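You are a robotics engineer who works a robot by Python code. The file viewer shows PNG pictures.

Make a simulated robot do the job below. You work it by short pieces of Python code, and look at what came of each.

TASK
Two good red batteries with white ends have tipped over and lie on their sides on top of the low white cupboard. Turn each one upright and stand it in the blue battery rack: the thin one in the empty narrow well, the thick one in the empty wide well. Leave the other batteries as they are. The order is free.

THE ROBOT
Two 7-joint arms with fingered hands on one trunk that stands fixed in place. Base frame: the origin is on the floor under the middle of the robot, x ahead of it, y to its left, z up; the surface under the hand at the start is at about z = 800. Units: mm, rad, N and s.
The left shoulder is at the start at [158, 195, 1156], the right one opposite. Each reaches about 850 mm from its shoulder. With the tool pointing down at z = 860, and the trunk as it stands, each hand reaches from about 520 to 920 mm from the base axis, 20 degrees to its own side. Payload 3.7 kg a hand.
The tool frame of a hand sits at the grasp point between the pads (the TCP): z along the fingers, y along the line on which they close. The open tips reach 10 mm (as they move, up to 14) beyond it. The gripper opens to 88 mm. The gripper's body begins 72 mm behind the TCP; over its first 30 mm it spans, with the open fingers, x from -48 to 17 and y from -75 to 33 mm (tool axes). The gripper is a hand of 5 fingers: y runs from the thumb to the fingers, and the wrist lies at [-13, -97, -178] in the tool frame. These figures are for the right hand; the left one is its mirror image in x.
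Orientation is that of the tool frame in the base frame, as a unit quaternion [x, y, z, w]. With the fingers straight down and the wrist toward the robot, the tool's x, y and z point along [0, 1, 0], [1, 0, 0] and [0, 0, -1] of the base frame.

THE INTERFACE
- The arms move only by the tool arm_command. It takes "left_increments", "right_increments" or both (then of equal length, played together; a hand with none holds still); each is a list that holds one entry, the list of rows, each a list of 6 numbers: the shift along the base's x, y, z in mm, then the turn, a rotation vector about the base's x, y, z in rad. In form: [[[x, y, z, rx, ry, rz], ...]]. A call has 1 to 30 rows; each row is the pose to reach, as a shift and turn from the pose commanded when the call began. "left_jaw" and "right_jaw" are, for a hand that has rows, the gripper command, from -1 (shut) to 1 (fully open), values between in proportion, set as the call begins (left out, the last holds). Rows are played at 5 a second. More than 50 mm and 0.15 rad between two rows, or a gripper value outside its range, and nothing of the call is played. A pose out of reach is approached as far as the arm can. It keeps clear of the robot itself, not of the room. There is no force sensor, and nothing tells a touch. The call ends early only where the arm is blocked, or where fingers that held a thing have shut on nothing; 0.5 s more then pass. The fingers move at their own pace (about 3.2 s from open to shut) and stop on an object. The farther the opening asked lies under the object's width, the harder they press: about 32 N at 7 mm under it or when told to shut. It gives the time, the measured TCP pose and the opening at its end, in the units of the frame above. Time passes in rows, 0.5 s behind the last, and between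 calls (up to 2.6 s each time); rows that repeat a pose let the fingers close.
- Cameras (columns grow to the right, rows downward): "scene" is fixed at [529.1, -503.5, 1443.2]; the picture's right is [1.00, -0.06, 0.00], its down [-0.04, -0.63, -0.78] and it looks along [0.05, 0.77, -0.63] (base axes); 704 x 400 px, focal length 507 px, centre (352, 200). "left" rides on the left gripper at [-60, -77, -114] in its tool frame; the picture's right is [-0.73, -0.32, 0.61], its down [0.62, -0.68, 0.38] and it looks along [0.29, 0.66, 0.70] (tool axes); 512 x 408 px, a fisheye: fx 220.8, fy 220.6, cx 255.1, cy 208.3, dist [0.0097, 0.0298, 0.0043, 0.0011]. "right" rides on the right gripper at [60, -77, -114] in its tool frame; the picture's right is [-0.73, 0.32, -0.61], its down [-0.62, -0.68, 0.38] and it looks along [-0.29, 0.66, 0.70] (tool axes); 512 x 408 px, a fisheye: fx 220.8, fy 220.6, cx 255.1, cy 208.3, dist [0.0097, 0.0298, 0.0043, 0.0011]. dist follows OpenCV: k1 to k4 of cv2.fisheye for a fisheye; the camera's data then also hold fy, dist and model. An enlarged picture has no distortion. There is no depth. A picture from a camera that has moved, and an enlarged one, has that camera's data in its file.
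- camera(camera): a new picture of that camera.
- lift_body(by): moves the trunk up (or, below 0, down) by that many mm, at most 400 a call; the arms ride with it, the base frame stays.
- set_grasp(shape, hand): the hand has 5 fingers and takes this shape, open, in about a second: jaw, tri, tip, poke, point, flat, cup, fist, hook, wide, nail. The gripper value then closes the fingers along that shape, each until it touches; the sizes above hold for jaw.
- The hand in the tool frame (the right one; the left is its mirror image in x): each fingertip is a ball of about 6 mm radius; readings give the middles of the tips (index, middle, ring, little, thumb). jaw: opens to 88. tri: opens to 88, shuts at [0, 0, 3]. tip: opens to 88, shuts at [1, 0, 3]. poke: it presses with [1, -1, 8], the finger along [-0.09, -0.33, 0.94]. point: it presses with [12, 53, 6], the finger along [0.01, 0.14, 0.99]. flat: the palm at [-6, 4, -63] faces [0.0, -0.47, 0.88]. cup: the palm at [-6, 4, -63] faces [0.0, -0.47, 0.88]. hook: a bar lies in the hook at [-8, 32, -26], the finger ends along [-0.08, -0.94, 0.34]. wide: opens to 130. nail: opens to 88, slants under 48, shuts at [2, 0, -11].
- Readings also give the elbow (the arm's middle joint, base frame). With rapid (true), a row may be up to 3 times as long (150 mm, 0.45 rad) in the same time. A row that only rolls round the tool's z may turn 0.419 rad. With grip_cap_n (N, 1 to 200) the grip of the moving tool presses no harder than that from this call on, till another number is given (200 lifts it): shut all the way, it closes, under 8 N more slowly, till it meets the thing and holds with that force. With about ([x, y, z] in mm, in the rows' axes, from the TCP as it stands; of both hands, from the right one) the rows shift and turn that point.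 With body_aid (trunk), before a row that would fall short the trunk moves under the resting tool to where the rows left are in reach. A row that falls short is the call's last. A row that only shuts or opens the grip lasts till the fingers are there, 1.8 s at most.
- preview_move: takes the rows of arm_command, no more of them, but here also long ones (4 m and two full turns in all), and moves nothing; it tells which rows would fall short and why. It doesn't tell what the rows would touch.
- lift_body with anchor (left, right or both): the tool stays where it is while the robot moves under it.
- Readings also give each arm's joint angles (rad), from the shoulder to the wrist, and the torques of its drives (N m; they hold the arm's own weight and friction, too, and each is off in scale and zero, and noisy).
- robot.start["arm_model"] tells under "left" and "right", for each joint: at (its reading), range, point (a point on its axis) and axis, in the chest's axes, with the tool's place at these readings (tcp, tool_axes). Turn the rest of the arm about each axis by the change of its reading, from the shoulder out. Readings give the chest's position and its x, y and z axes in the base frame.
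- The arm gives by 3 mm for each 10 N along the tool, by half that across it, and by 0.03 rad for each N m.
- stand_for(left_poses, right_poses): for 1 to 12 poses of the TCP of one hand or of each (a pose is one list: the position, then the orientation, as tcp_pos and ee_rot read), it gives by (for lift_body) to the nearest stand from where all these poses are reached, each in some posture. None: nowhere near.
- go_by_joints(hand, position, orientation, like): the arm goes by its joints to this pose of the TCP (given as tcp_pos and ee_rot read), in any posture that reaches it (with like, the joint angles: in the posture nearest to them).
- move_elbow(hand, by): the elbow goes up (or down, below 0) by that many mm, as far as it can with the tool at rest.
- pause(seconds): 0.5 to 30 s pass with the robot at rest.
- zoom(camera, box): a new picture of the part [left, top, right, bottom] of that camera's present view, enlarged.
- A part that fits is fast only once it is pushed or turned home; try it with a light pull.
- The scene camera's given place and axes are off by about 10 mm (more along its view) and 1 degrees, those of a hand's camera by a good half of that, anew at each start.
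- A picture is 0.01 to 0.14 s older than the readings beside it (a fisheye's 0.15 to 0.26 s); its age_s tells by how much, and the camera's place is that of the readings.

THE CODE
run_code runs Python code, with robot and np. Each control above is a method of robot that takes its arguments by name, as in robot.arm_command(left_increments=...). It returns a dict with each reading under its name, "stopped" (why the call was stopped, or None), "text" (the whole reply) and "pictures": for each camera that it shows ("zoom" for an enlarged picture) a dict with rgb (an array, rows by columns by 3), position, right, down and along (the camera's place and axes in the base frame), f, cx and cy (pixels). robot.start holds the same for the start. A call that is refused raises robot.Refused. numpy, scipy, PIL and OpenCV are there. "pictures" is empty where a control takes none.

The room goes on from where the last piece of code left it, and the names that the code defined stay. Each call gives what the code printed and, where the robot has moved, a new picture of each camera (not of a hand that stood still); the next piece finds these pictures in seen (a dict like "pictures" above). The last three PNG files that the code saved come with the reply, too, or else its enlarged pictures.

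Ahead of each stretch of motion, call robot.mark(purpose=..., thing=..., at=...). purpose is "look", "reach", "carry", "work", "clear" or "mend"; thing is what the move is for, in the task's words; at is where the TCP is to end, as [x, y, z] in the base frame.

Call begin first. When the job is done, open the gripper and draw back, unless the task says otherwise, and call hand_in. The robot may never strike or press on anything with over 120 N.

Request:
begin()

```text
The code runs in /workdir/runs/start0.
t: 0.0
left_tcp_pos: [508.7, 315.0, 1109.7]
left_ee_rot: [0.707, 0.707, 0.0, 0.0]
left_finger_gap: 87.8
left_shape: jaw
left_fingertips: [[-5.2, 49.4, 1.1], [9.1, 50.5, 2.7], [22.9, 49.9, -0.2], [36.3, 47.8, -15.8], [0.0, -49.6, 1.1]]
left_joint angles: [1.084, 1.093, 0.009, 2.309, 1.253, -1.943, 0.693]
left_joint torques: [7.8, 8.18, 5.01, 0.55, -0.26, 0.27, -0.09]
left_elbow: [279.3, 491.4, 1058.0]
right_tcp_pos: [548.2, -161.1, 1032.5]
right_ee_rot: [0.707, 0.707, 0.0, 0.001]
right_finger_gap: 87.8
right_shape: jaw
right_fingertips: [[5.2, 49.5, 2.4], [-8.8, 50.1, 2.5], [-23.3, 50.1, -0.2], [-34.6, 47.8, -15.9], [0.2, -50.3, 0.9]]
right_joint angles: [1.506, 0.895, -0.859, 2.361, -2.162, 1.813, -1.986]
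right_joint torques: [11.54, 2.66, 6.01, 0.33, -0.36, -0.17, -0.06]
right_elbow: [373.4, -441.0, 1077.2]
trunk travel left (down, up): [-178.0, 238.0]
chest position: [139.7, 0.1, 1163.4]
chest axes: [[0.931, 0.0, -0.3649], [0.0, 1.0, 0.0], [0.3649, 0.0, 0.931]]
at 0 s; pictures: scene, right, left
```

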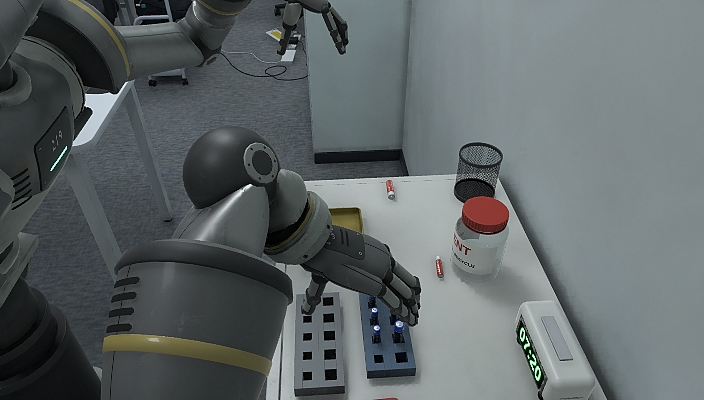

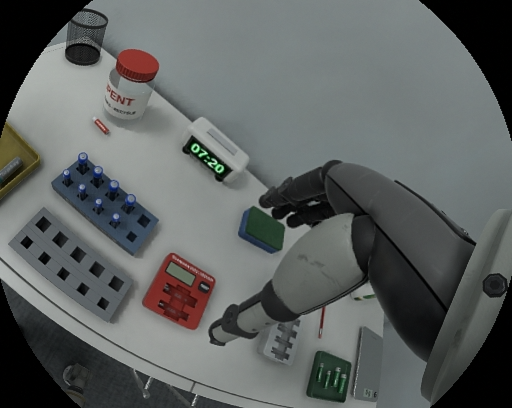

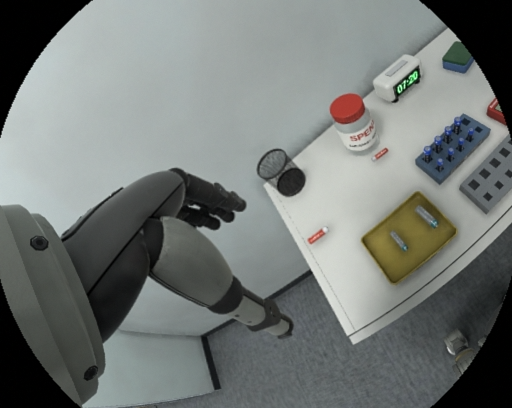

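```python
from PIL import Image
import json
print(robot.start.keys())
print(robot.start['arm_model'])
for k,p in robot.start['pictures'].items():
    print(k,{a:b for a,b in p.items() if a!='rgb'})
Z={}
def zoom(name,cam,box):
    r=robot.zoom(camera=cam,box=box)
    p=r['pictures']['zoom']
    Z[name]=p
    print(name,p['rgb'].shape,{a:b for a,b in p.items() if a!='rgb'})
    return p
zoom('s_thick','scene',[360,165,420,215])
zoom('s_thin','scene',[410,242,470,292])
zoom('s_rack','scene',[340,290,440,390])
```

```text
dict_keys(['stopped', 'text', 't', 'left_tcp_pos', 'left_ee_rot', 'left_finger_gap', 'left_shape', 'left_fingertips', 'left_joint angles', 'left_joint torques', 'left_elbow', 'right_tcp_pos', 'right_ee_rot', 'right_finger_gap', 'right_shape', 'right_fingertips', 'right_joint angles', 'right_joint torques', 'right_elbow', 'trunk travel left (down, up)', 'chest position', 'chest axes', 'pictures', 'arm_model'])
{'left': {'at': [1.08437, 1.0924, 0.00803, 2.30994, 1.2535, -1.9422, 0.69324], 'range': [[-1.15192, 2.96706], [-0.40143, 2.56563], [-2.56563, 2.56563], [0.03491, 2.51327], [-2.86234, 2.86234], [-2.00713, 2.00713], [-3.00197, 3.00197]], 'point': [[20.0, 125.0, 0.0], [20.0, 195.0, 0.0], [60.6, 283.6, -21.5], [169.3, 490.6, -45.0], [194.2, 451.8, 46.9], [208.1, 327.4, 214.1], [255.0, 327.4, 185.3]], 'axis': [[0.0, -1.0, 0.0], [0.4675, 0.0, 0.884], [-0.4069, -0.8878, 0.2152], [0.7885, -0.4603, -0.408], [-0.0668, 0.5953, -0.8007], [-0.3349, -0.7693, -0.544], [-0.8516, 0.0, 0.5242]], 'slides': [False, False, False, False, False, False, False], 'tcp': [363.2, 314.8, 83.9], 'tool_axes': [[-0.0002, 1.0, -0.0002], [0.9312, 0.0002, 0.3646], [0.3646, -0.0001, -0.9312]]}, 'right': {'at': [1.50657, 0.89623, -0.85923, 2.3623, -2.16316, 1.81375, -1.98618], 'range':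 [[-1.15192, 2.96706], [-0.40143, 2.56563], [-2.56563, 2.56563], [0.03491, 2.51327], [-2.86234, 2.86234], [-2.00713, 2.00713], [-3.00197, 3.00197]], 'point': [[20.0, -125.0, 0.0], [20.0, -195.0, 0.0], [82.2, -273.0, -4.0], [246.4, -440.7, 5.1], [273.1, -359.8, 62.5], [273.3, -174.3, 158.6], [320.1, -174.3, 129.7]], 'axis': [[0.0, -1.0, 0.0], [-0.0643, 0.0, -0.9979], [0.6233, -0.781, -0.0401], [-0.4603, -0.4079, 0.7885], [0.0009, 0.888, 0.4599], [-0.4796, 0.4039, -0.779], [0.8515, -0.0002, -0.5243]], 'slides': [False, False, False, False, False, False, False], 'tcp': [428.3, -161.7, 28.3], 'tool_axes': [[0.0004, 1.0, 0.0002], [0.9312, -0.0005, 0.3645], [0.3645, 0.0001, -0.9312]]}}
scene {'position': array([ 529.1, -503.5, 1443.2]), 'right': array([ 0.9981, -0.0615,  0.    ]), 'down': array([-0.0388, -0.63  , -0.7756]), 'along': array([ 0.0477,  0.7742, -0.6312]), 'f': 506.9, 'cx': 352.0, 'cy': 200.0, 'age_s': 0.055}
right {'position': array([ 471.5, -101.6, 1147.1]), 'right': array([ 0.3226, -0.7267,  0.6066]), 'down': array([-0.6823, -0.6227, -0.383 ]), 'along': array([ 0.6561, -0.2903, -0.6966]), 'f': 220.8, 'cx': 255.1, 'cy': 208.3, 'fy': 220.6, 'dist': array([0.0097, 0.0298, 0.0043, 0.0011]), 'model': 'fisheye', 'age_s': 0.213}
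left {'position': array([ 431.3,  255.8, 1222.5]), 'right': array([-0.3213, -0.7267, -0.6071]), 'down': array([-0.683 ,  0.6219, -0.3832]), 'along': array([ 0.656 ,  0.2916, -0.6962]), 'f': 220.8, 'cx': 255.1, 'cy': 208.3, 'fy': 220.6, 'dist': array([0.0097, 0.0298, 0.0043, 0.0011]), 'model': 'fisheye', 'age_s': 0.226}
s_thick (400, 704, 3) {'position': array([ 529.1, -503.5, 1443.2]), 'right': array([ 0.9981, -0.0615,  0.    ]), 'down': array([-0.0388, -0.63  , -0.7756]), 'along': array([ 0.0477,  0.7742, -0.6312]), 'f': 4055.0, 'cx': 48.0, 'cy': 280.0, 'age_s': 0.055}
s_thin (400, 704, 3) {'position': array([ 529.1, -503.5, 1443.2]), 'right': array([ 0.9981, -0.0615,  0.    ]), 'down': array([-0.0388, -0.63  , -0.7756]), 'along': array([ 0.0477,  0.7742, -0.6312]), 'f': 4055.0, 'cx': -352.0, 'cy': -336.0, 'age_s': 0.055}
s_rack (400, 704, 3) {'position': array([ 529.1, -503.5, 1443.2]), 'right': array([ 0.9981, -0.0615,  0.    ]), 'down': array([-0.0388, -0.63  , -0.7756]), 'along': array([ 0.0477,  0.7742, -0.6312]), 'f': 2027.5, 'cx': 200.0, 'cy': -360.0, 'age_s': 0.055}
at 0 s; pictures: 002_zoom.png, 003_zoom.png, 004_zoom.png
```

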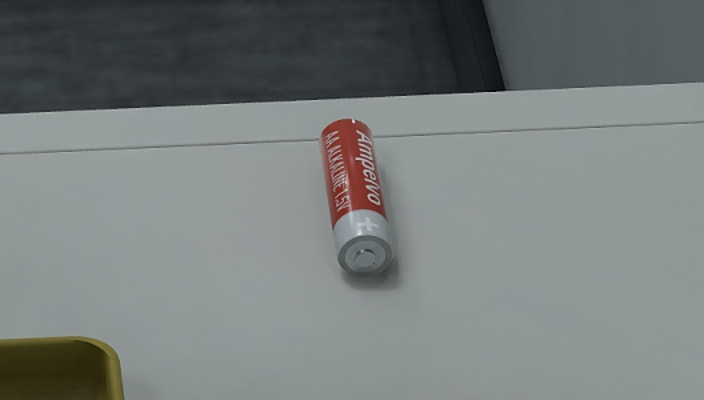

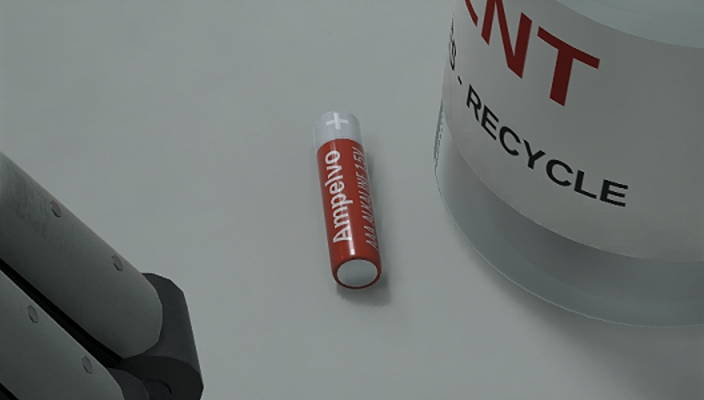

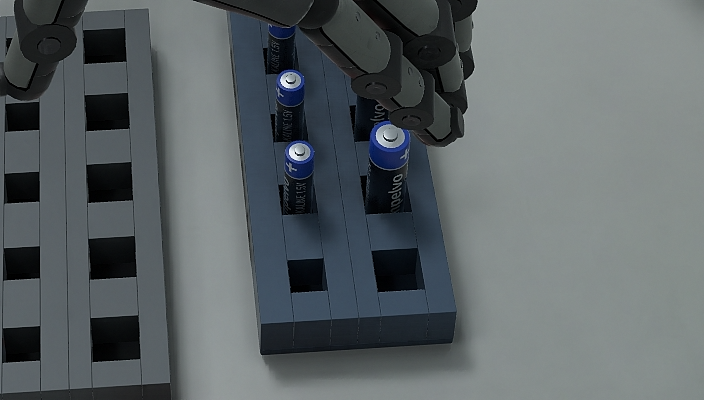

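```python
zoom('r_rack','right',[45,145,165,265])
zoom('r_thin','right',[76,100,126,150])
zoom('r_wells','right',[110,195,170,255])
```

```text
r_rack (512, 512, 3) {'position': array([ 471.5, -101.6, 1147.1]), 'right': array([ 0.3226, -0.7267,  0.6066]), 'down': array([-0.6823, -0.6227, -0.383 ]), 'along': array([ 0.6561, -0.2903, -0.6966]), 'f': 551.1, 'cx': 749.4, 'cy': 268.3, 'age_s': 0.213}
r_thin (512, 512, 3) {'position': array([ 471.5, -101.6, 1147.1]), 'right': array([ 0.3226, -0.7267,  0.6066]), 'down': array([-0.6823, -0.6227, -0.383 ]), 'along': array([ 0.6561, -0.2903, -0.6966]), 'f': 1146.5, 'cx': 1283.0, 'cy': 818.5, 'age_s': 0.213}
r_wells (512, 512, 3) {'position': array([ 471.5, -101.6, 1147.1]), 'right': array([ 0.3226, -0.7267,  0.6066]), 'down': array([-0.6823, -0.6227, -0.383 ]), 'along': array([ 0.6561, -0.2903, -0.6966]), 'f': 1388.8, 'cx': 1074.5, 'cy': 131.5, 'age_s': 0.213}
at 0 s; pictures: 005_zoom.png, 006_zoom.png, 007_zoom.png
```

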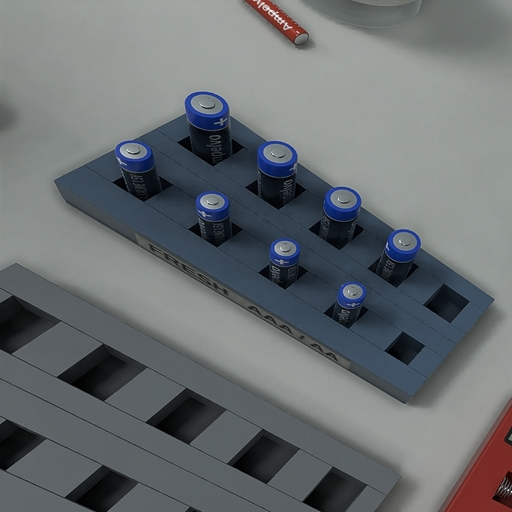

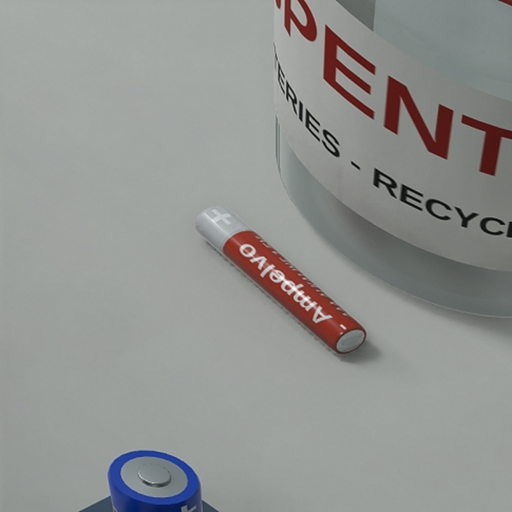

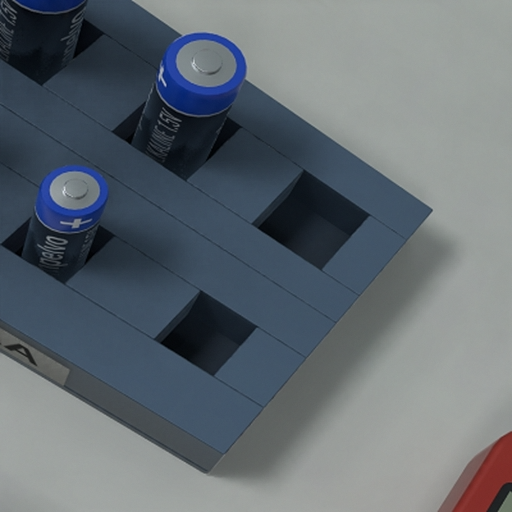

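```python
zoom('l_thick','left',[293,211,343,261])
zoom('l_thin','left',[355,129,405,179])
zoom('l_rack','left',[410,105,496,191])
```

```text
l_thick (512, 512, 3) {'position': array([ 431.3,  255.8, 1222.5]), 'right': array([-0.3213, -0.7267, -0.6071]), 'down': array([-0.683 ,  0.6219, -0.3832]), 'along': array([ 0.656 ,  0.2916, -0.6962]), 'f': 1910.0, 'cx': -318.5, 'cy': -0.7, 'age_s': 0.226}
l_thin (512, 512, 3) {'position': array([ 431.3,  255.8, 1222.5]), 'right': array([-0.3213, -0.7267, -0.6071]), 'down': array([-0.683 ,  0.6219, -0.3832]), 'along': array([ 0.656 ,  0.2916, -0.6962]), 'f': 1479.8, 'cx': -720.7, 'cy': 688.1, 'age_s': 0.226}
l_rack (512, 512, 3) {'position': array([ 431.3,  255.8, 1222.5]), 'right': array([-0.3213, -0.7267, -0.6071]), 'down': array([-0.683 ,  0.6219, -0.3832]), 'along': array([ 0.656 ,  0.2916, -0.6962]), 'f': 499.4, 'cx': -415.8, 'cy': 478.2, 'age_s': 0.226}
at 0 s; pictures: 008_zoom.png, 009_zoom.png, 010_zoom.png
```

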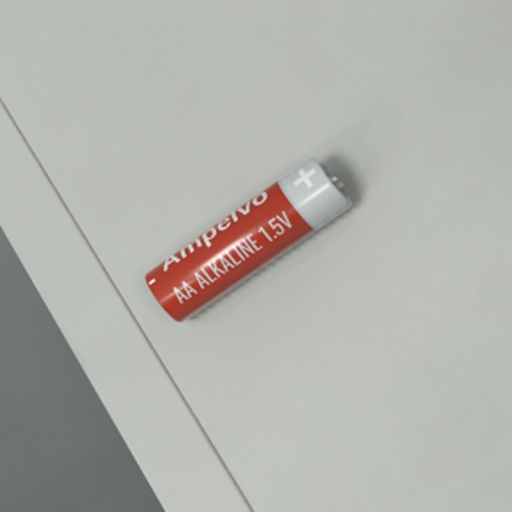

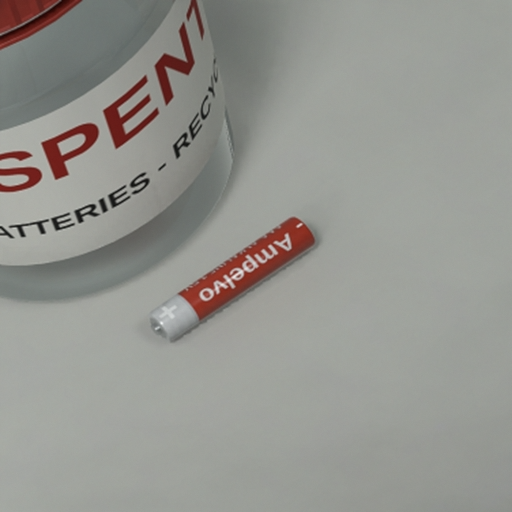

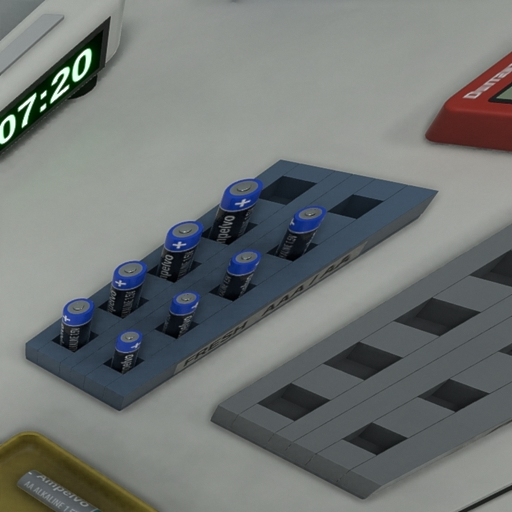

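```python
import cv2
from scipy.spatial.transform import Rotation as Rot
def ray(p,u,v):
    if p.get('model')=='fisheye':
        K=np.array([[p['f'],0,p['cx']],[0,p['fy'],p['cy']],[0,0,1.]])
        x,y=cv2.fisheye.undistortPoints(np.array([[[u,v]]],float),K,np.array(p['dist'],float)).ravel()
    else:
        x=(u-p['cx'])/p['f'];y=(v-p['cy'])/p['f']
    d=np.array(p['right'])*x+np.array(p['down'])*y+np.array(p['along'])
    return np.array(p['position'],float),d/np.linalg.norm(d)
def tri(obs):
    A=np.zeros((3,3));b=np.zeros(3);rs=[]
    for n,u,v in obs:
        o,d=ray(Z[n],u,v);M=np.eye(3)-np.outer(d,d);A+=M;b+=M@o;rs.append((o,M))
    X=np.linalg.solve(A,b)
    return X.round(1),[round(float(np.linalg.norm(M@(X-o))),1) for o,M in rs]
def onz(n,u,v,z):
    o,d=ray(Z[n],u,v);return (o+d*(z-o[2])/d[2]).round(1)
for k in ['scene','right','left']: Z[k+'0']=robot.start['pictures'][k]
print('rack A',tri([('s_rack',260,324),('r_wells',222,453),('l_rack',438,191)]))
print('rack B',tri([('s_rack',456,311),('r_wells',432,210),('l_rack',281,160)]))
print('narrow',tri([('s_rack',307,276),('r_wells',208,333),('l_rack',356,206)]))
print('wide',tri([('s_rack',398,270),('r_wells',312,219),('l_rack',288,189)]))
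print('AAA top',tri([('s_rack',300,151),('r_wells',75,187),('l_rack',310,212)]))
print('AA top',tri([('s_rack',391,134),('r_wells',206,61),('l_rack',244,186)]))
print('thin band',tri([('s_thin',340,152),('r_thin',234,242),('l_thin',187,309)]))
print('thin minus',tri([('s_thin',357,274),('r_thin',351,341),('l_thin',303,232)]))
print('thick plus',tri([('s_thick',366,258),('l_thick',340,183)]))
zoom('l_wells','left',[445,108,495,148])
zoom('s_wells','scene',[360,330,425,382])
zoom('s_all','scene',[300,130,600,400])
```

```text
rack A (array([ 568.2, -101.6,  804.3]), [7.0, 8.3, 3.1])
rack B (array([ 638.9, -101.1,  803.3]), [6.1, 6.5, 3.2])
narrow (array([586.7, -83.3, 804.4]), [7.0, 8.0, 3.3])
wide (array([619.7, -83.1, 804.5]), [6.9, 7.4, 3.7])
AAA top (array([586.8, -49.5, 833.9]), [7.0, 8.3, 3.6])
AA top (array([620.1, -49.3, 840.2]), [6.6, 7.7, 3.7])
thin band (array([713.9, 120.8, 791.3]), [8.7, 10.4, 4.3])
thin minus (array([711.8,  85.2, 789.6]), [7.6, 9.0, 4.2])
thick plus (array([657.7, 303.6, 785.8]), [3.9, 3.9])
l_wells (512, 512, 3) {'position': array([ 431.3,  255.8, 1222.5]), 'right': array([-0.3213, -0.7267, -0.6071]), 'down': array([-0.683 ,  0.6219, -0.3832]), 'along': array([ 0.656 ,  0.2916, -0.6962]), 'f': 748.9, 'cx': -860.3, 'cy': 679.5, 'age_s': 0.226}
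s_wells (400, 704, 3) {'position': array([ 529.1, -503.5, 1443.2]), 'right': array([ 0.9981, -0.0615,  0.    ]), 'down': array([-0.0388, -0.63  , -0.7756]), 'along': array([ 0.0477,  0.7742, -0.6312]), 'f': 3899.1, 'cx': 40.5, 'cy': -1000.0, 'age_s': 0.055}
s_all (400, 704, 3) {'position': array([ 529.1, -503.5, 1443.2]), 'right': array([ 0.9981, -0.0615,  0.    ]), 'down': array([-0.0388, -0.63  , -0.7756]), 'along': array([ 0.0477,  0.7742, -0.6312]), 'f': 750.9, 'cx': 206.8, 'cy': 103.7, 'age_s': 0.055}
at 0 s; pictures: 011_zoom.png, 012_zoom.png, 013_zoom.png
```

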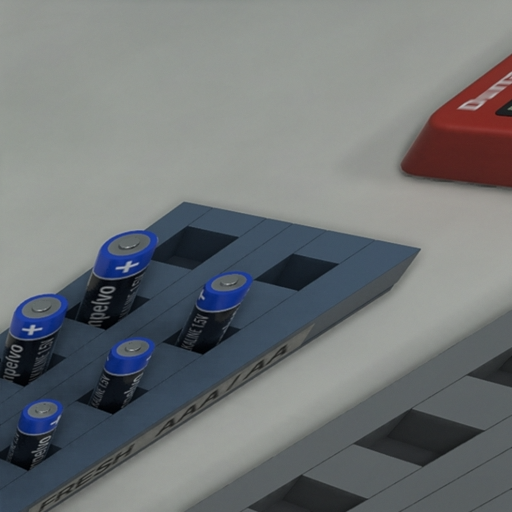

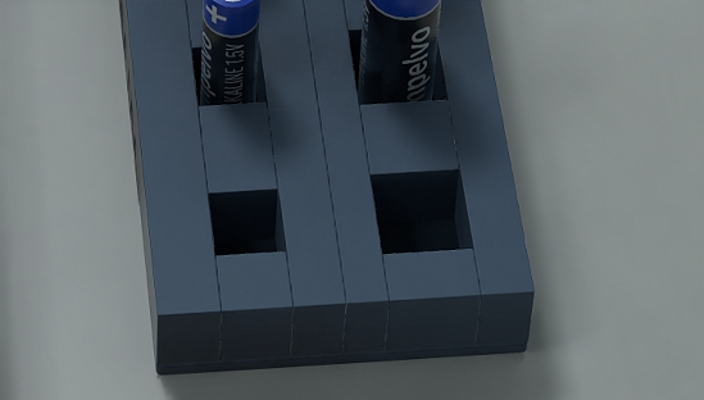

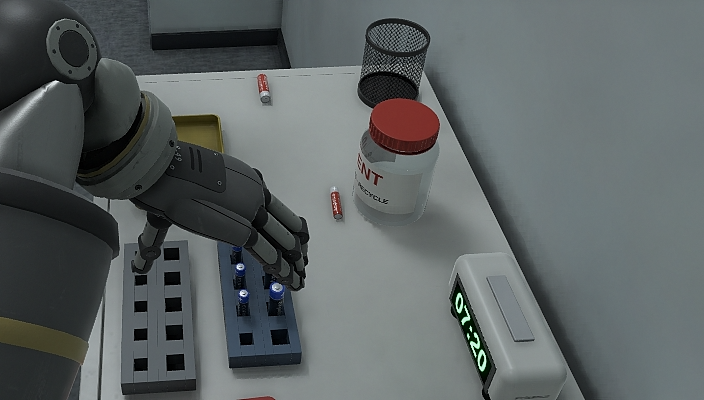

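```python
zoom('s_jar','scene',[425,190,525,290])
zoom('r_jar','right',[80,45,175,140])
zoom('l_jar','left',[318,86,398,166])
```

```text
s_jar (400, 704, 3) {'position': array([ 529.1, -503.5, 1443.2]), 'right': array([ 0.9981, -0.0615,  0.    ]), 'down': array([-0.0388, -0.63  , -0.7756]), 'along': array([ 0.0477,  0.7742, -0.6312]), 'f': 2027.5, 'cx': -140.0, 'cy': 40.0, 'age_s': 0.055}
r_jar (512, 512, 3) {'position': array([ 471.5, -101.6, 1147.1]), 'right': array([ 0.3226, -0.7267,  0.6066]), 'down': array([-0.6823, -0.6227, -0.383 ]), 'along': array([ 0.6561, -0.2903, -0.6966]), 'f': 615.1, 'cx': 752.5, 'cy': 709.8, 'age_s': 0.213}
l_jar (512, 512, 3) {'position': array([ 431.3,  255.8, 1222.5]), 'right': array([-0.3213, -0.7267, -0.6071]), 'down': array([-0.683 ,  0.6219, -0.3832]), 'along': array([ 0.656 ,  0.2916, -0.6962]), 'f': 949.1, 'cx': -281.4, 'cy': 690.2, 'age_s': 0.226}
at 0 s; pictures: 014_zoom.png, 015_zoom.png, 016_zoom.png
```

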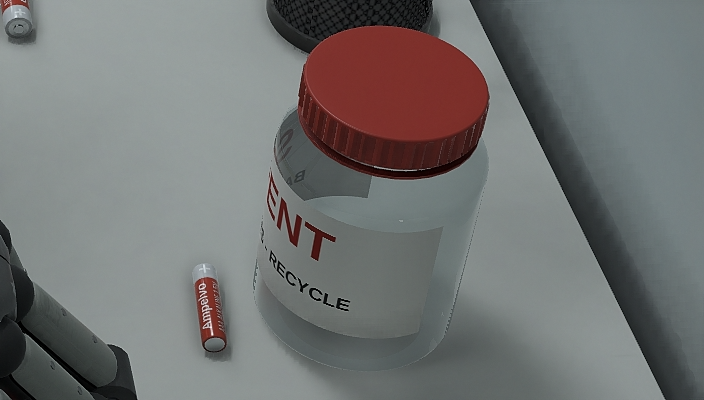

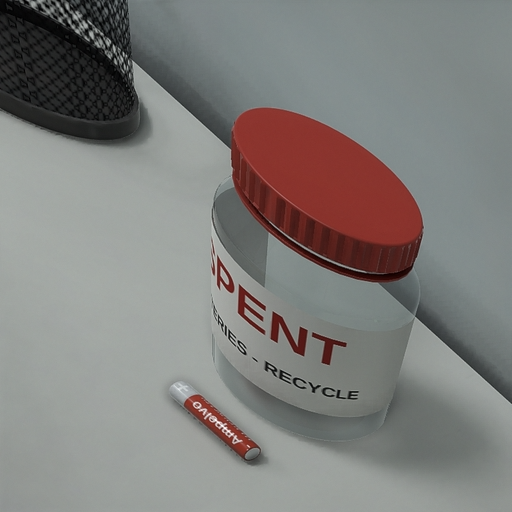

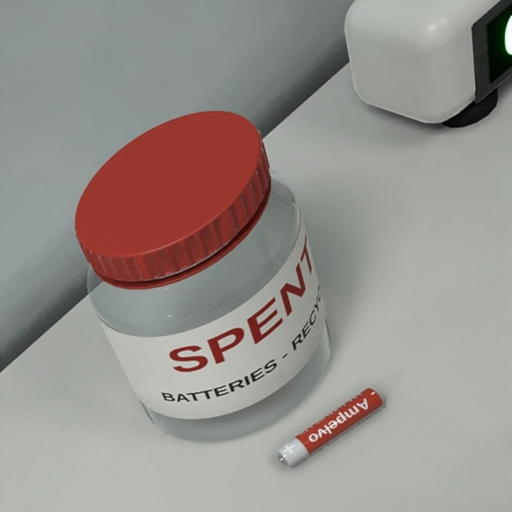

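```python
from scipy.optimize import least_squares
def camof(n): return {'s':'scene','r':'right','l':'left'}[n[0]]
CAL={k:np.zeros(6) for k in ['scene','right','left']}
def pose(n,cal=None,extra=None):
    p=Z[n];c=(cal or CAL)[camof(n)]
    if extra is not None: c=c+extra
    R=np.array([p['right'],p['down'],p['along']],float).T
    U,_,Vt=np.linalg.svd(R);R=U@Vt
    return np.array(p['position'],float)+R@c[:3],R@Rot.from_rotvec(c[3:]).as_matrix()
def norm_xy(n,u,v):
    p=Z[n]
    if p.get('model')=='fisheye':
        K=np.array([[p['f'],0,p['cx']],[0,p['fy'],p['cy']],[0,0,1.]])
        return cv2.fisheye.undistortPoints(np.array([[[u,v]]],float),K,np.array(p['dist'],float)).ravel()
    return np.array([(u-p['cx'])/p['f'],(v-p['cy'])/p['f']])
def cray(n,u,v,cal=None,extra=None):
    o,R=pose(n,cal,extra);x,y=norm_xy(n,u,v);d=R@np.array([x,y,1.]);return o,d/np.linalg.norm(d)
def proj(n,X,cal=None,extra=None):
    o,R=pose(n,cal,extra);p=Z[n];Y=(np.atleast_2d(X)-o)@R
    if p.get('model')=='fisheye':
        r=np.hypot(Y[:,0],Y[:,1]);th=np.arctan2(r,Y[:,2]);k=p['dist']
        td=th*(1+k[0]*th**2+k[1]*th**4+k[2]*th**6+k[3]*th**8)
        return np.c_[p['f']*td*Y[:,0]/r+p['cx'],p['fy']*td*Y[:,1]/r+p['cy']]
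    return np.c_[p['f']*Y[:,0]/Y[:,2]+p['cx'],p['f']*Y[:,1]/Y[:,2]+p['cy']]
def tri(obs):
    A=np.zeros((3,3));b=np.zeros(3);rs=[]
    for n,u,v in obs:
        o,d=cray(n,u,v);M=np.eye(3)-np.outer(d,d);A+=M;b+=M@o;rs.append((o,M))
    X=np.linalg.solve(A,b)
    return X.round(1),[round(float(np.linalg.norm(M@(X-o))),1) for o,M in rs]
def onz(n,u,v,z):
    o,d=cray(n,u,v);return (o+d*(z-o[2])/d[2]).round(1)
def view(n,box=None,s=2,name=None,pts=None,gain=1.0,step=None):
    im=Z[n]['rgb']
    if box is None: box=[0,0,im.shape[1],im.shape[0]]
    l,t,r,b=box
    c=cv2.resize(np.ascontiguousarray(im[t:b,l:r]),None,fx=s,fy=s,interpolation=cv2.INTER_CUBIC)
    c=(255*(c/255.)**(1/gain)).astype(np.uint8)
    if pts is not None:
        for q in np.atleast_2d(pts):
            if np.all(np.isfinite(q)) and abs(q).max()<1e4: cv2.circle(c,(int(round((q[0]-l)*s)),int(round((q[1]-t)*s))),1,(0,255,0),-1)
    Image.fromarray(c).save((name or n)+'.png')
zoom('s_tray','scene',[300,170,400,240])
zoom('l_tray','left',[355,185,465,295])
zoom('s_grey','scene',[280,285,380,400])
```

```text
s_tray (400, 704, 3) {'position': array([ 529.1, -503.5, 1443.2]), 'right': array([ 0.9981, -0.0615,  0.    ]), 'down': array([-0.0388, -0.63  , -0.7756]), 'along': array([ 0.0477,  0.7742, -0.6312]), 'f': 2896.4, 'cx': 363.4, 'cy': 171.4, 'age_s': 0.055}
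l_tray (512, 512, 3) {'position': array([ 431.3,  255.8, 1222.5]), 'right': array([-0.3213, -0.7267, -0.6071]), 'down': array([-0.683 ,  0.6219, -0.3832]), 'along': array([ 0.656 ,  0.2916, -0.6962]), 'f': 561.4, 'cx': -272.9, 'cy': 134.8, 'age_s': 0.226}
s_grey (400, 704, 3) {'position': array([ 529.1, -503.5, 1443.2]), 'right': array([ 0.9981, -0.0615,  0.    ]), 'down': array([-0.0388, -0.63  , -0.7756]), 'along': array([ 0.0477,  0.7742, -0.6312]), 'f': 1763.1, 'cx': 428.5, 'cy': -295.7, 'age_s': 0.055}
at 0 s; pictures: 017_zoom.png, 018_zoom.png, 019_zoom.png
```

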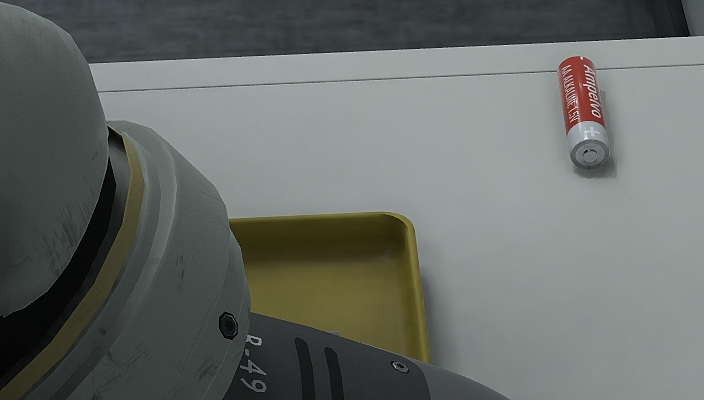

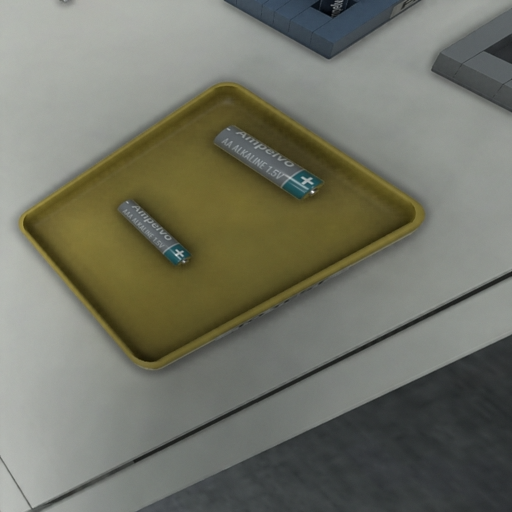

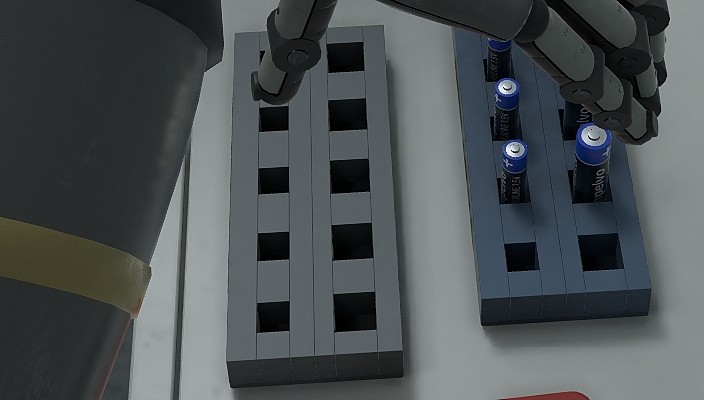

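```python
zoom('r_grey','right',[5,195,140,330])
zoom('r_clock','right',[178,112,256,190])
zoom('s_clock','scene',[505,295,605,400])
```

```text
r_grey (512, 512, 3) {'position': array([ 471.5, -101.6, 1147.1]), 'right': array([ 0.3226, -0.7267,  0.6066]), 'down': array([-0.6823, -0.6227, -0.383 ]), 'along': array([ 0.6561, -0.2903, -0.6966]), 'f': 228.4, 'cx': 489.6, 'cy': 22.1, 'age_s': 0.213}
r_clock (512, 512, 3) {'position': array([ 471.5, -101.6, 1147.1]), 'right': array([ 0.3226, -0.7267,  0.6066]), 'down': array([-0.6823, -0.6227, -0.383 ]), 'along': array([ 0.6561, -0.2903, -0.6966]), 'f': 1274.2, 'cx': 500.2, 'cy': 617.5, 'age_s': 0.213}
s_clock (400, 704, 3) {'position': array([ 529.1, -503.5, 1443.2]), 'right': array([ 0.9981, -0.0615,  0.    ]), 'down': array([-0.0388, -0.63  , -0.7756]), 'along': array([ 0.0477,  0.7742, -0.6312]), 'f': 1931.0, 'cx': -421.3, 'cy': -361.9, 'age_s': 0.055}
at 0 s; pictures: 020_zoom.png, 021_zoom.png, 022_zoom.png
```

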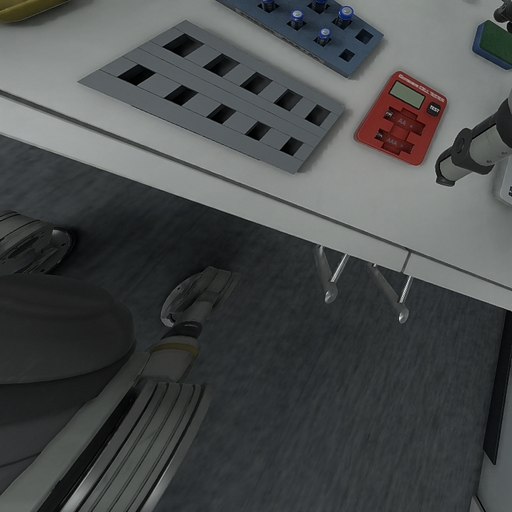

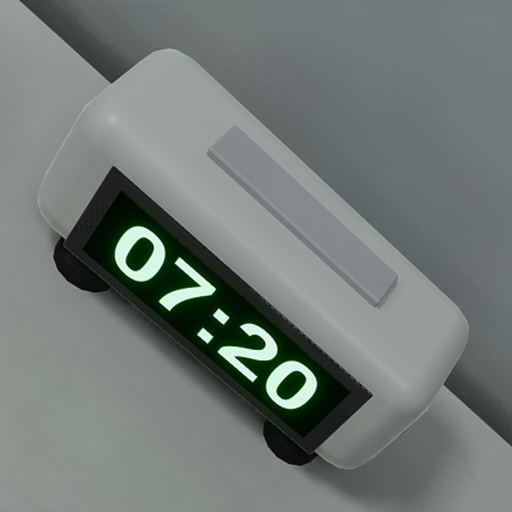

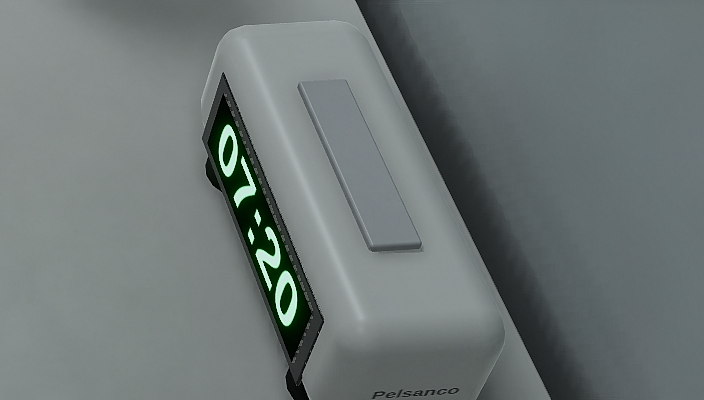

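```python
zoom('l_grey','left',[452,150,512,218])
zoom('l_clock','left',[368,48,428,108])
zoom('s_rhand','scene',[270,210,430,335])
```

```text
l_grey (512, 512, 3) {'position': array([ 431.3,  255.8, 1222.5]), 'right': array([-0.3213, -0.7267, -0.6071]), 'down': array([-0.683 ,  0.6219, -0.3832]), 'along': array([ 0.656 ,  0.2916, -0.6962]), 'f': 631.5, 'cx': -747.1, 'cy': 375.7, 'age_s': 0.226}
l_clock (512, 512, 3) {'position': array([ 431.3,  255.8, 1222.5]), 'right': array([-0.3213, -0.7267, -0.6071]), 'down': array([-0.683 ,  0.6219, -0.3832]), 'along': array([ 0.656 ,  0.2916, -0.6962]), 'f': 867.4, 'cx': -520.8, 'cy': 966.3, 'age_s': 0.226}
s_rhand (400, 704, 3) {'position': array([ 529.1, -503.5, 1443.2]), 'right': array([ 0.9981, -0.0615,  0.    ]), 'down': array([-0.0388, -0.63  , -0.7756]), 'along': array([ 0.0477,  0.7742, -0.6312]), 'f': 1622.0, 'cx': 358.4, 'cy': -32.0, 'age_s': 0.055}
at 0 s; pictures: 023_zoom.png, 024_zoom.png, 025_zoom.png
```

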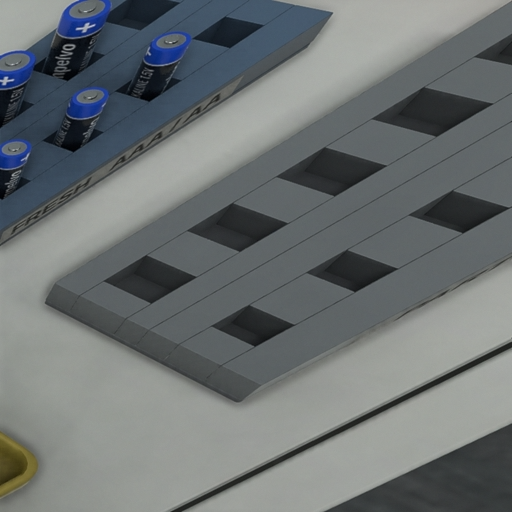

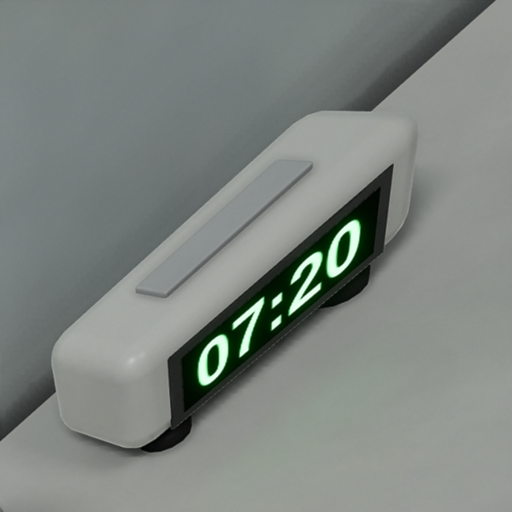

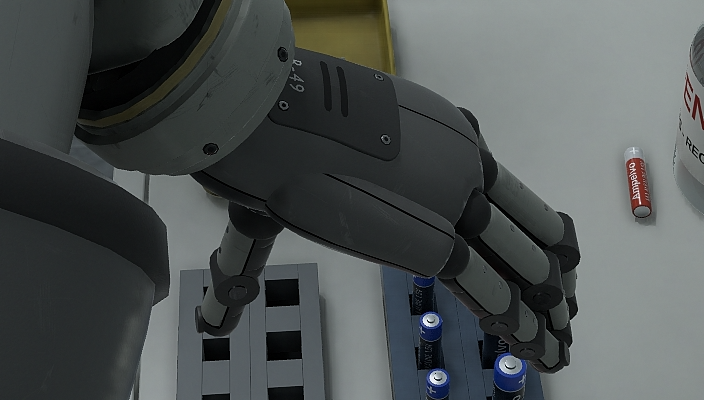

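```python
OBS={
'A':[('s_wells',157,315),('r_wells',222,453),('l_wells',421,248)],
'B':[('s_wells',534,291),('r_wells',432,210),('l_wells',185,202)],
'n00':[('s_wells',215,255),('r_wells',214,375),('l_wells',338,264)],
'n10':[('s_wells',286,251),('r_wells',258,326),('l_wells',294,254)],
'n11':[('s_wells',277,189),('r_wells',201,290),('l_wells',255,279)],
'n01':[('s_wells',209,193),('r_wells',158,339),('l_wells',298,291)],
'w00':[('s_wells',383,253),('r_wells',321,269),('l_wells',238,237)],
'w10':[('s_wells',473,248),('r_wells',370,215),('l_wells',189,226)],
'w11':[('s_wells',459,170),('r_wells',303,170)],
'w01':[('s_wells',371,175),('r_wells',254,224),('l_wells',192,269)],
'a4':[('s_rack',300,151),('r_wells',75,187),('l_wells',230,280)],
'b4':[('s_rack',391,133),('r_wells',206,61),('l_wells',131,241)],
'a3':[('s_rack',291,79),('r_rack',285,247),('l_wells',133,345)],
'a2':[('r_rack',212,200),('l_rack',186,298)],
'a1':[('r_rack',133,149),('l_rack',130,336)],
'b3':[('r_rack',343,196),('l_wells',41,304)],
'b2':[('r_rack',277,151),('l_rack',130,268)],
'b1':[('r_rack',207,102),('l_rack',79,305)],
'g11':[('s_grey',383,25),('r_grey',186,20),('l_grey',55,283)],
'g01':[('s_grey',235,33),('r_grey',78,82),('l_grey',262,383)],
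'g00':[('s_grey',226,361),('r_grey',295,173)],
'g10':[('s_grey',403,350),('r_grey',346,106)],
'ck1':[('s_clock',223,72),('r_clock',113,166),('l_clock',168,358)],
'ck2':[('s_clock',323,320),('r_clock',372,394),('l_clock',394,164)],
'ck3':[('s_clock',258,218),('r_clock',221,316),('l_clock',279,300)],
'ck4':[('s_clock',251,237),('r_clock',206,335),('l_clock',276,323)],
'thickp':[('s_thick',366,259),('l_thick',341,183)],
'thickplus':[('s_thick',369,223),('l_thick',305,178)],
'thickminus':[('s_thick',353,121),('l_thick',152,282)],
'thinplus':[('s_thin',338,122),('r_thin',220,216),('l_thin',169,312)],
'thinm':[('s_thin',357,274),('r_thin',351,341)],
}
SIG={'scene':np.array([10,10,15,.017,.017,.017]),'right':np.array([4,4,5,.008,.008,.008]),'left':np.array([4,4,5,.008,.008,.008])}
def stand(n): return (camof(n),)+tuple(np.round(Z[n]['position'],0))
def BA(verbose=True):
    global CAL,P,EX
    names=list(OBS);cams=list(CAL)
    stands=sorted({stand(n) for k in names for n,_,_ in OBS[k] if camof(n)!='scene'})
    X0=np.array([tri(OBS[k])[0] for k in names])
    pre=[]
    for i,k in enumerate(names):
        for n,u,v in OBS[k]:
            x,y=norm_xy(n,u,v);d=np.array([x,y,1.]);d/=np.linalg.norm(d)
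            e1=np.cross(d,[0,1,0]);e1/=np.linalg.norm(e1);e2=np.cross(d,e1)
            pre.append((i,n,np.array([e1,e2]),max(1.0/Z[n]['f']*d[2],0.0005)))
    ns=sorted({p[1] for p in pre})
    def unpack(x):
        cal={c:x[6*i:6*i+6] for i,c in enumerate(cams)}
        ex={s:x[18+6*i:24+6*i] for i,s in enumerate(stands)}
        return cal,ex,x[18+6*len(stands):].reshape(-1,3)
    def res(x):
        cal,ex,X=unpack(x);r=[]
        ps={n:pose(n,cal,ex.get(stand(n))) for n in ns}
        for i,n,E,s in pre:
            o,R=ps[n];y=(X[i]-o)@R;r+=list(E@y/np.linalg.norm(y)/s)
        for c in cams:r+=list(cal[c]/SIG[c])
        for s in stands:r+=list(ex[s]/np.array([.4,.4,.4,.0015,.0015,.0015]))
        Q=dict(zip(names,X))
        for grp in (['A','B','n00','n10','n11','n01','w00','w10','w11','w01','g11','g01','g00','g10'],['a1','a2','a3','a4'],['b1','b2','b3','b4'],['ck1','ck2']):
            z=np.array([Q[k][2] for k in grp]);r+=list((z-z.mean())/.15)
        r.append((Q['thickplus'][2]-4-Q['thinplus'][2])/.5)
        r.append((Q['thickp'][2]-2-Q['thinm'][2])/.5)
        return np.array(r)
    x0=np.r_[np.concatenate([CAL[c] for c in cams]),np.zeros(6*len(stands)),X0.ravel()]
    sc=np.r_[np.tile([1,1,1,.002,.002,.002],3+len(stands)),np.ones(X0.size)]
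    s=least_squares(res,x0,x_scale=sc,loss='soft_l1',f_scale=2,max_nfev=25)
    CAL,EX,X=unpack(s.x);P=dict(zip(names,X))
    sd=np.sqrt(np.diag(np.linalg.inv(s.jac.T@s.jac)))
    r=res(s.x)
    for j,(i,n,E,sg) in enumerate(pre):
        if np.hypot(*r[2*j:2*j+2])>3: print('outlier',names[i],n,r[2*j:2*j+2].round(1))
    print('rms',np.sqrt(np.mean(r[:2*len(pre)]**2)))
    for i,c in enumerate(cams):print(c,CAL[c].round(4),sd[6*i:6*i+6].round(4))
    if verbose:
        for k,x,e in zip(names,X,sd[18+6*len(stands):].reshape(-1,3)):print(k,x.round(1),e.round(1))
np.set_printoptions(suppress=True,linewidth=160)
BA()
```

```text
rms 0.5095160354364414
scene [-2.8485 -1.3902 -5.4245  0.0024 -0.0051  0.0042] [5.2329 4.8241 9.4028 0.0034 0.005  0.0043]
right [-1.9765 -1.9117 12.9321 -0.0001  0.0041  0.0002] [3.4456 3.4099 4.8038 0.0048 0.0043 0.0046]
left [-5.287   7.1389 -0.1226  0.0063 -0.0013 -0.0012] [4.4256 4.5618 4.0884 0.0045 0.0047 0.0042]
A [ 568.1 -100.6  804.2] [4.6 4.  7.7]
B [ 638.1 -100.3  804.2] [5.3 4.1 7.7]
n00 [580.1 -88.9 804.2] [4.7 4.  7.7]
n10 [593.3 -88.9 804.2] [4.8 4.  7.7]
n11 [593.2 -75.5 804.3] [4.8 3.9 7.7]
n01 [580.2 -75.9 804.2] [4.7 3.9 7.7]
w00 [611.4 -90.6 804.2] [5.  4.  7.7]
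w10 [628.2 -90.6 804.2] [5.2 4.  7.7]
w11 [628.  -73.3 804.2] [5.1 3.9 7.7]
w01 [611.3 -73.7 804.2] [5.  3.9 7.7]
a4 [586.5 -48.9 833.9] [4.7 3.7 7.3]
b4 [619.2 -48.8 840.7] [5.  3.7 7.2]
a3 [586.4 -16.  833.9] [4.7 3.6 7.3]
a2 [586.   17.6 833.8] [4.7 3.6 7.3]
a1 [585.8  50.6 833.9] [4.7 3.6 7.3]
b3 [619.6 -15.2 840.8] [5.  3.6 7.2]
b2 [619.1  17.9 840.8] [5.  3.6 7.2]
b1 [619.   50.5 840.8] [5.  3.7 7.2]
g11 [533.7  47.6 804.2] [4.4 3.6 7.7]
g01 [463.8  46.8 804.3] [4.1 3.6 7.7]
g00 [ 464.6 -121.9  804.2] [4.1 4.2 7.7]
g10 [ 535.1 -121.5  804.2] [4.4 4.2 7.7]
ck1 [801.9 -43.5 840.2] [7.2 4.1 7.2]
ck2 [ 802.4 -150.7  840.2] [7.2 4.8 7.2]
ck3 [801.3 -97.3 822.2] [7.2 4.4 7.5]
ck4 [801.7 -97.3 810. ] [7.2 4.4 7.7]
thickp [652.7 309.  788.4] [5.7 6.  8.2]
thickplus [654.6 314.2 796.9] [5.7 6.  8. ]
thickminus [656.7 359.7 795.6] [5.9 6.7 8.2]
thinplus [715.1 126.8 793.3] [6.2 4.2 8. ]
thinm [713.   86.4 786.6] [6.2 4.  8.2]
at 0 s; pictures: none, as the robot has not moved
```

```python
def fitcirc(obs,z0):
    def res(x):
        return [np.hypot(*((lambda o,d:o+d*(x[2]-o[2])/d[2])(*cray(n,u,v))[:2]-x[:2]))-x[3] for n,u,v in obs]
    s=least_squares(res,[780,130,z0,40]);return s.x.round(1),s.fun.round(1)
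print('lid',fitcirc([('s_jar',304,72),('s_jar',385,26),('s_jar',489,94),('s_jar',405,143),('r_jar',232,130),('r_jar',262,108),('r_jar',423,226),('r_jar',392,247),('l_jar',76,222),('l_jar',220,111),('l_jar',262,143),('l_jar',120,256)],900))
print('label bottom',fitcirc([('s_jar',262,290),('s_jar',300,324),('s_jar',365,339),('s_jar',418,323),('r_jar',230,376),('r_jar',280,406),('r_jar',350,418),('l_jar',160,414),('l_jar',205,420),('l_jar',270,402),('l_jar',312,358)],800))
print('label top',fitcirc([('s_jar',275,172),('s_jar',320,222),('s_jar',390,239),('s_jar',442,226),('r_jar',230,262),('r_jar',300,314),('r_jar',385,331),('l_jar',103,322),('l_jar',165,338),('l_jar',250,313),('l_jar',300,245)],860))
for z in (786.6,):
    print('thin',onz('s_thin',357,274,z),onz('r_thin',351,341,z),onz('l_thin',158,329,z))
# arm model
AM=robot.start['arm_model']
def fk(side,q,chest):
    m=AM[side];R=np.eye(3);t=np.zeros(3);pts=[]
    for i in range(7):
        p=np.array(m['point'][i]);a=np.array(m['axis'][i]);a=a/np.linalg.norm(a)
        pts.append(R@p+t)
        Ri=Rot.from_rotvec(a*(q[i]-m['at'][i])).as_matrix()
        t=t+R@(p-Ri@p);R=R@Ri
    C,c=chest
    return C@(R@np.array(m['tcp'])+t)+c,C@R@np.array(m['tool_axes']).T,np.array(pts)@C.T+c
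def chest_of(r): return np.array(r['chest axes']).T,np.array(r['chest position'])
last=robot.start
for s in ('left','right'):
    print(*[a.round(2) for a in fk(s,last[s+'_joint angles'],chest_of(last))],sep='\n')
```

```text
lid (array([778.2, 109.5, 913.6,  36.8]), array([ 0. ,  0.2,  0.1,  0.1,  0.7, -0.3, -0.1,  0.3,  0.2, -0.2, -0.3, -0.8]))
label bottom (array([774.1, 110.6, 803.9,  40.1]), array([ 0.3,  0.4,  0.1, -0.2,  2.5,  0.5,  0.1,  1.1, -2. , -1. , -1.8]))
label top (array([776.2, 109.8, 867.9,  42.7]), array([-0.3,  1.8,  1.4, -0.6, -0.5, -1.4, -1.5,  1.1, -1.9,  2.2, -0.4]))
thin [712.5  86.9 786.6] [713.   86.7 786.6] [717.2 130.1 786.6]
[ 508.47  315.51 1109.13]
[[-0.  1. -0.]
 [ 1.  0.  0.]
 [ 0. -0. -1.]]
[[ 158.32  125.1  1156.1 ]
 [ 158.32  195.1  1156.1 ]
 [ 188.23  283.73 1121.3 ]
 [ 280.73  490.81 1059.84]
 [ 337.49  452.11 1136.33]
 [ 411.61  327.87 1286.97]
 [ 444.75  327.95 1243.04]]
[ 548.86 -161.08 1033.23]
[[-0.  1. -0.]
 [ 1.  0.  0.]
 [ 0. -0. -1.]]
[[ 158.32 -124.9  1156.1 ]
 [ 158.32 -194.9  1156.1 ]
 [ 214.84 -272.82 1129.61]
 [ 371.19 -440.33 1077.99]
 [ 417.04 -359.47 1121.72]
 [ 452.4  -174.05 1211.23]
 [ 485.35 -173.95 1167.2 ]]
at 0 s; pictures: none, as the robot has not moved
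```

```python
UP=np.array([0,0,1.])
def unit(v): v=np.array(v,float);return v/np.linalg.norm(v)
def R_grasp(b,th,sx):
    # b: minus->plus, sx: sign of tool x along b
    b=unit(b);z=-np.cos(th)*UP-np.sin(th)*b;x=sx*(np.cos(th)*b-np.sin(th)*UP)
    return np.array([x,np.cross(z,x),z]).T
def R_place(az,th,sx):
    a=np.array([np.cos(az),np.sin(az),0]);z=np.cos(th)*a-np.sin(th)*UP;x=sx*(np.cos(th)*UP+np.sin(th)*a)
    return np.array([x,np.cross(z,x),z]).T
def ik(side,p,R,q0,chest):
    rg=np.array(AM[side]['range'])
    def res(q):
        pp,RR,_=fk(side,q,chest)
        return np.r_[pp-p,200*Rot.from_matrix(RR@R.T).as_rotvec(),0.5*(q-q0)]
    s=least_squares(res,np.clip(q0,rg[:,0]+.03,rg[:,1]-.03),bounds=(rg[:,0]+.02,rg[:,1]-.02))
    return s.x,np.linalg.norm(s.fun[:6])
d2r=np.pi/180
zc=788.5
e1=onz('l_thick',333,187,zc);e2=onz('l_thick',166,297,zc);print(e1,e2,np.linalg.norm(e1-e2))
print(onz('s_thick',366,256,zc),onz('s_thick',345,137,zc))
b=unit(e1-e2);print(b)
ch=chest_of(last)
th=42*d2r
qg,e=ik('left',np.array([654,322,789]),R_grasp(b,th,-1),np.array(last['left_joint angles']),ch);print(qg.round(2),e,fk('left',qg,ch)[2][[3,5]].round())
for az in (-90,-120,-135,-150,-165,-180,-210,-45,0,30):
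    q,e=ik('left',np.array([620,-82,830]),R_place(az*d2r,th,-1),qg,ch);print(az,q.round(2),round(e,1),fk('left',q,ch)[2][[3,5]].round().tolist())
zoom('s_lhand','scene',[230,0,380,85])
```

```text
[652.6 311.2 788.5] [654.9 360.4 788.5] 49.25373082315692
[653.9 310.4 788.5] [654.5 361.9 788.5]
[-0.04669697 -0.9989091   0.        ]
[ 0.93  0.76 -0.89  1.76 -0.03 -1.45  0.5 ] 0.0027682030636397375 [[311. 408. 949.]
 [552. 217. 930.]]
-90 [ 0.71  0.19 -0.62  1.8   0.45 -0.94  0.99] 0.0 [[290.0, 242.0, 853.0], [523.0, 59.0, 940.0]]
-120 [ 0.86  0.13 -0.5   1.5   1.07 -1.15  0.23] 0.0 [[337.0, 225.0, 875.0], [606.0, 88.0, 940.0]]
-135 [ 0.96  0.03 -0.4   1.28  1.17 -1.38 -0.08] 0.0 [[365.0, 194.0, 894.0], [651.0, 86.0, 940.0]]
-150 [ 1.1  -0.07 -0.33  1.    1.18 -1.59 -0.35] 0.0 [[399.0, 164.0, 926.0], [693.0, 72.0, 940.0]]
-165 [ 1.3  -0.17 -0.25  0.6   1.08 -1.75 -0.66] 0.0 [[436.0, 130.0, 982.0], [731.0, 48.0, 940.0]]
-180 [ 1.51 -0.25 -0.28  0.19  1.04 -1.77 -0.97] 15.8 [[462.0, 106.0, 1048.0], [742.0, 23.0, 949.0]]
-210 [ 1.58 -0.3  -0.86  0.19  1.38 -1.92 -1.26] 56.2 [[456.0, 75.0, 1063.0], [731.0, -35.0, 977.0]]
-45 [ 0.59 -0.04 -0.78  1.82 -0.57 -1.28  1.85] 0.0 [[252.0, 160.0, 837.0], [452.0, -51.0, 940.0]]
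0 [ 0.83 -0.3  -0.94  1.34 -0.85 -1.91  2.53] 0.0 [[313.0, 75.0, 885.0], [479.0, -179.0, 940.0]]
30 [ 0.89 -0.38 -0.83  1.12 -0.84 -1.99  2.87] 52.0 [[325.0, 51.0, 905.0], [517.0, -190.0, 927.0]]
s_lhand (400, 704, 3) {'position': array([ 529.1, -503.5, 1443.2]), 'right': array([ 0.9981, -0.0615,  0.    ]), 'down': array([-0.0388, -0.63  , -0.7756]), 'along': array([ 0.0477,  0.7742, -0.6312]), 'f': 2378.9, 'cx': 572.6, 'cy': 938.7, 'age_s': 0.055}
at 0 s; pictures: 026_zoom.png
```

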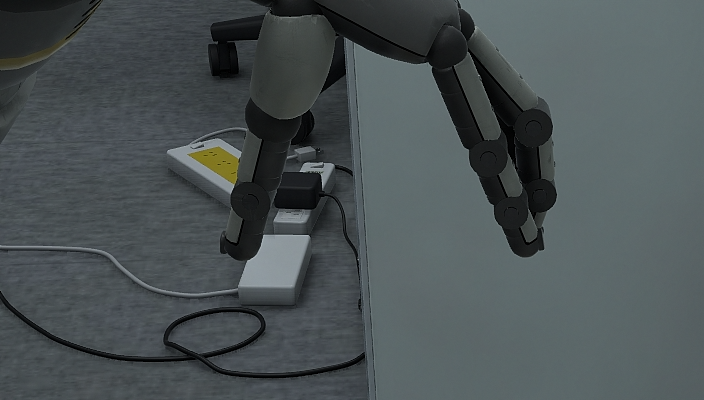

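```python
robot.mark(purpose='reach',thing='thick red battery',at=[653,322,789])
last=robot.set_grasp(shape='tip',hand='left')
print(last['text'])
zoom('s_lhand1','scene',[250,0,370,68])
zoom('l_hand1','left',[120,150,320,350])
```

```text
t: 0.9
left_tcp_pos: [508.7, 315.0, 1109.7]
left_ee_rot: [0.707, 0.707, 0.0, 0.0]
left_finger_gap: 88.2
left_shape: tip
left_fingertips: [[0.2, 49.4, 1.9], [8.2, -3.1, -35.4], [21.7, -6.8, -41.8], [31.4, -6.7, -46.9], [0.0, -49.6, 1.1]]
left_joint angles: [1.084, 1.093, 0.009, 2.311, 1.253, -1.943, 0.693]
left_joint torques: [7.97, 8.16, 4.88, 0.21, -0.29, 0.29, -0.12]
left_elbow: [279.3, 491.4, 1058.0]
right_tcp_pos: [548.2, -161.1, 1032.6]
right_ee_rot: [0.707, 0.707, 0.0, 0.001]
right_finger_gap: 87.8
right_shape: jaw
right_fingertips: [[5.2, 49.5, 2.4], [-8.8, 50.1, 2.5], [-23.3, 50.1, -0.2], [-34.6, 47.8, -15.9], [0.2, -50.3, 0.9]]
right_joint angles: [1.506, 0.895, -0.859, 2.361, -2.162, 1.813, -1.986]
right_joint torques: [11.67, 2.84, 6.04, 0.69, -0.35, -0.17, -0.08]
right_elbow: [373.4, -441.0, 1077.2]
trunk travel left (down, up): [-178.0, 238.0]
chest position: [139.7, 0.1, 1163.4]
chest axes: [[0.9311, 0.0, -0.3649], [0.0, 1.0, 0.0], [0.3649, 0.0, 0.9311]]
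s_lhand1 (400, 704, 3) {'position': array([ 529.1, -503.5, 1443.2]), 'right': array([ 0.9981, -0.0615,  0.    ]), 'down': array([-0.0388, -0.63  , -0.7756]), 'along': array([ 0.0477,  0.7742, -0.6312]), 'f': 2973.7, 'cx': 598.4, 'cy': 1173.3, 'age_s': 0.054}
l_hand1 (512, 512, 3) {'position': array([ 431.3,  255.7, 1222.5]), 'right': array([-0.3211, -0.7268, -0.6071]), 'down': array([-0.6831,  0.6218, -0.3832]), 'along': array([ 0.656 ,  0.2917, -0.6961]), 'f': 442.4, 'cx': 357.6, 'cy': 136.0, 'age_s': 0.225}
at 1 s; pictures: scene, 028_zoom.png, 029_zoom.png
```

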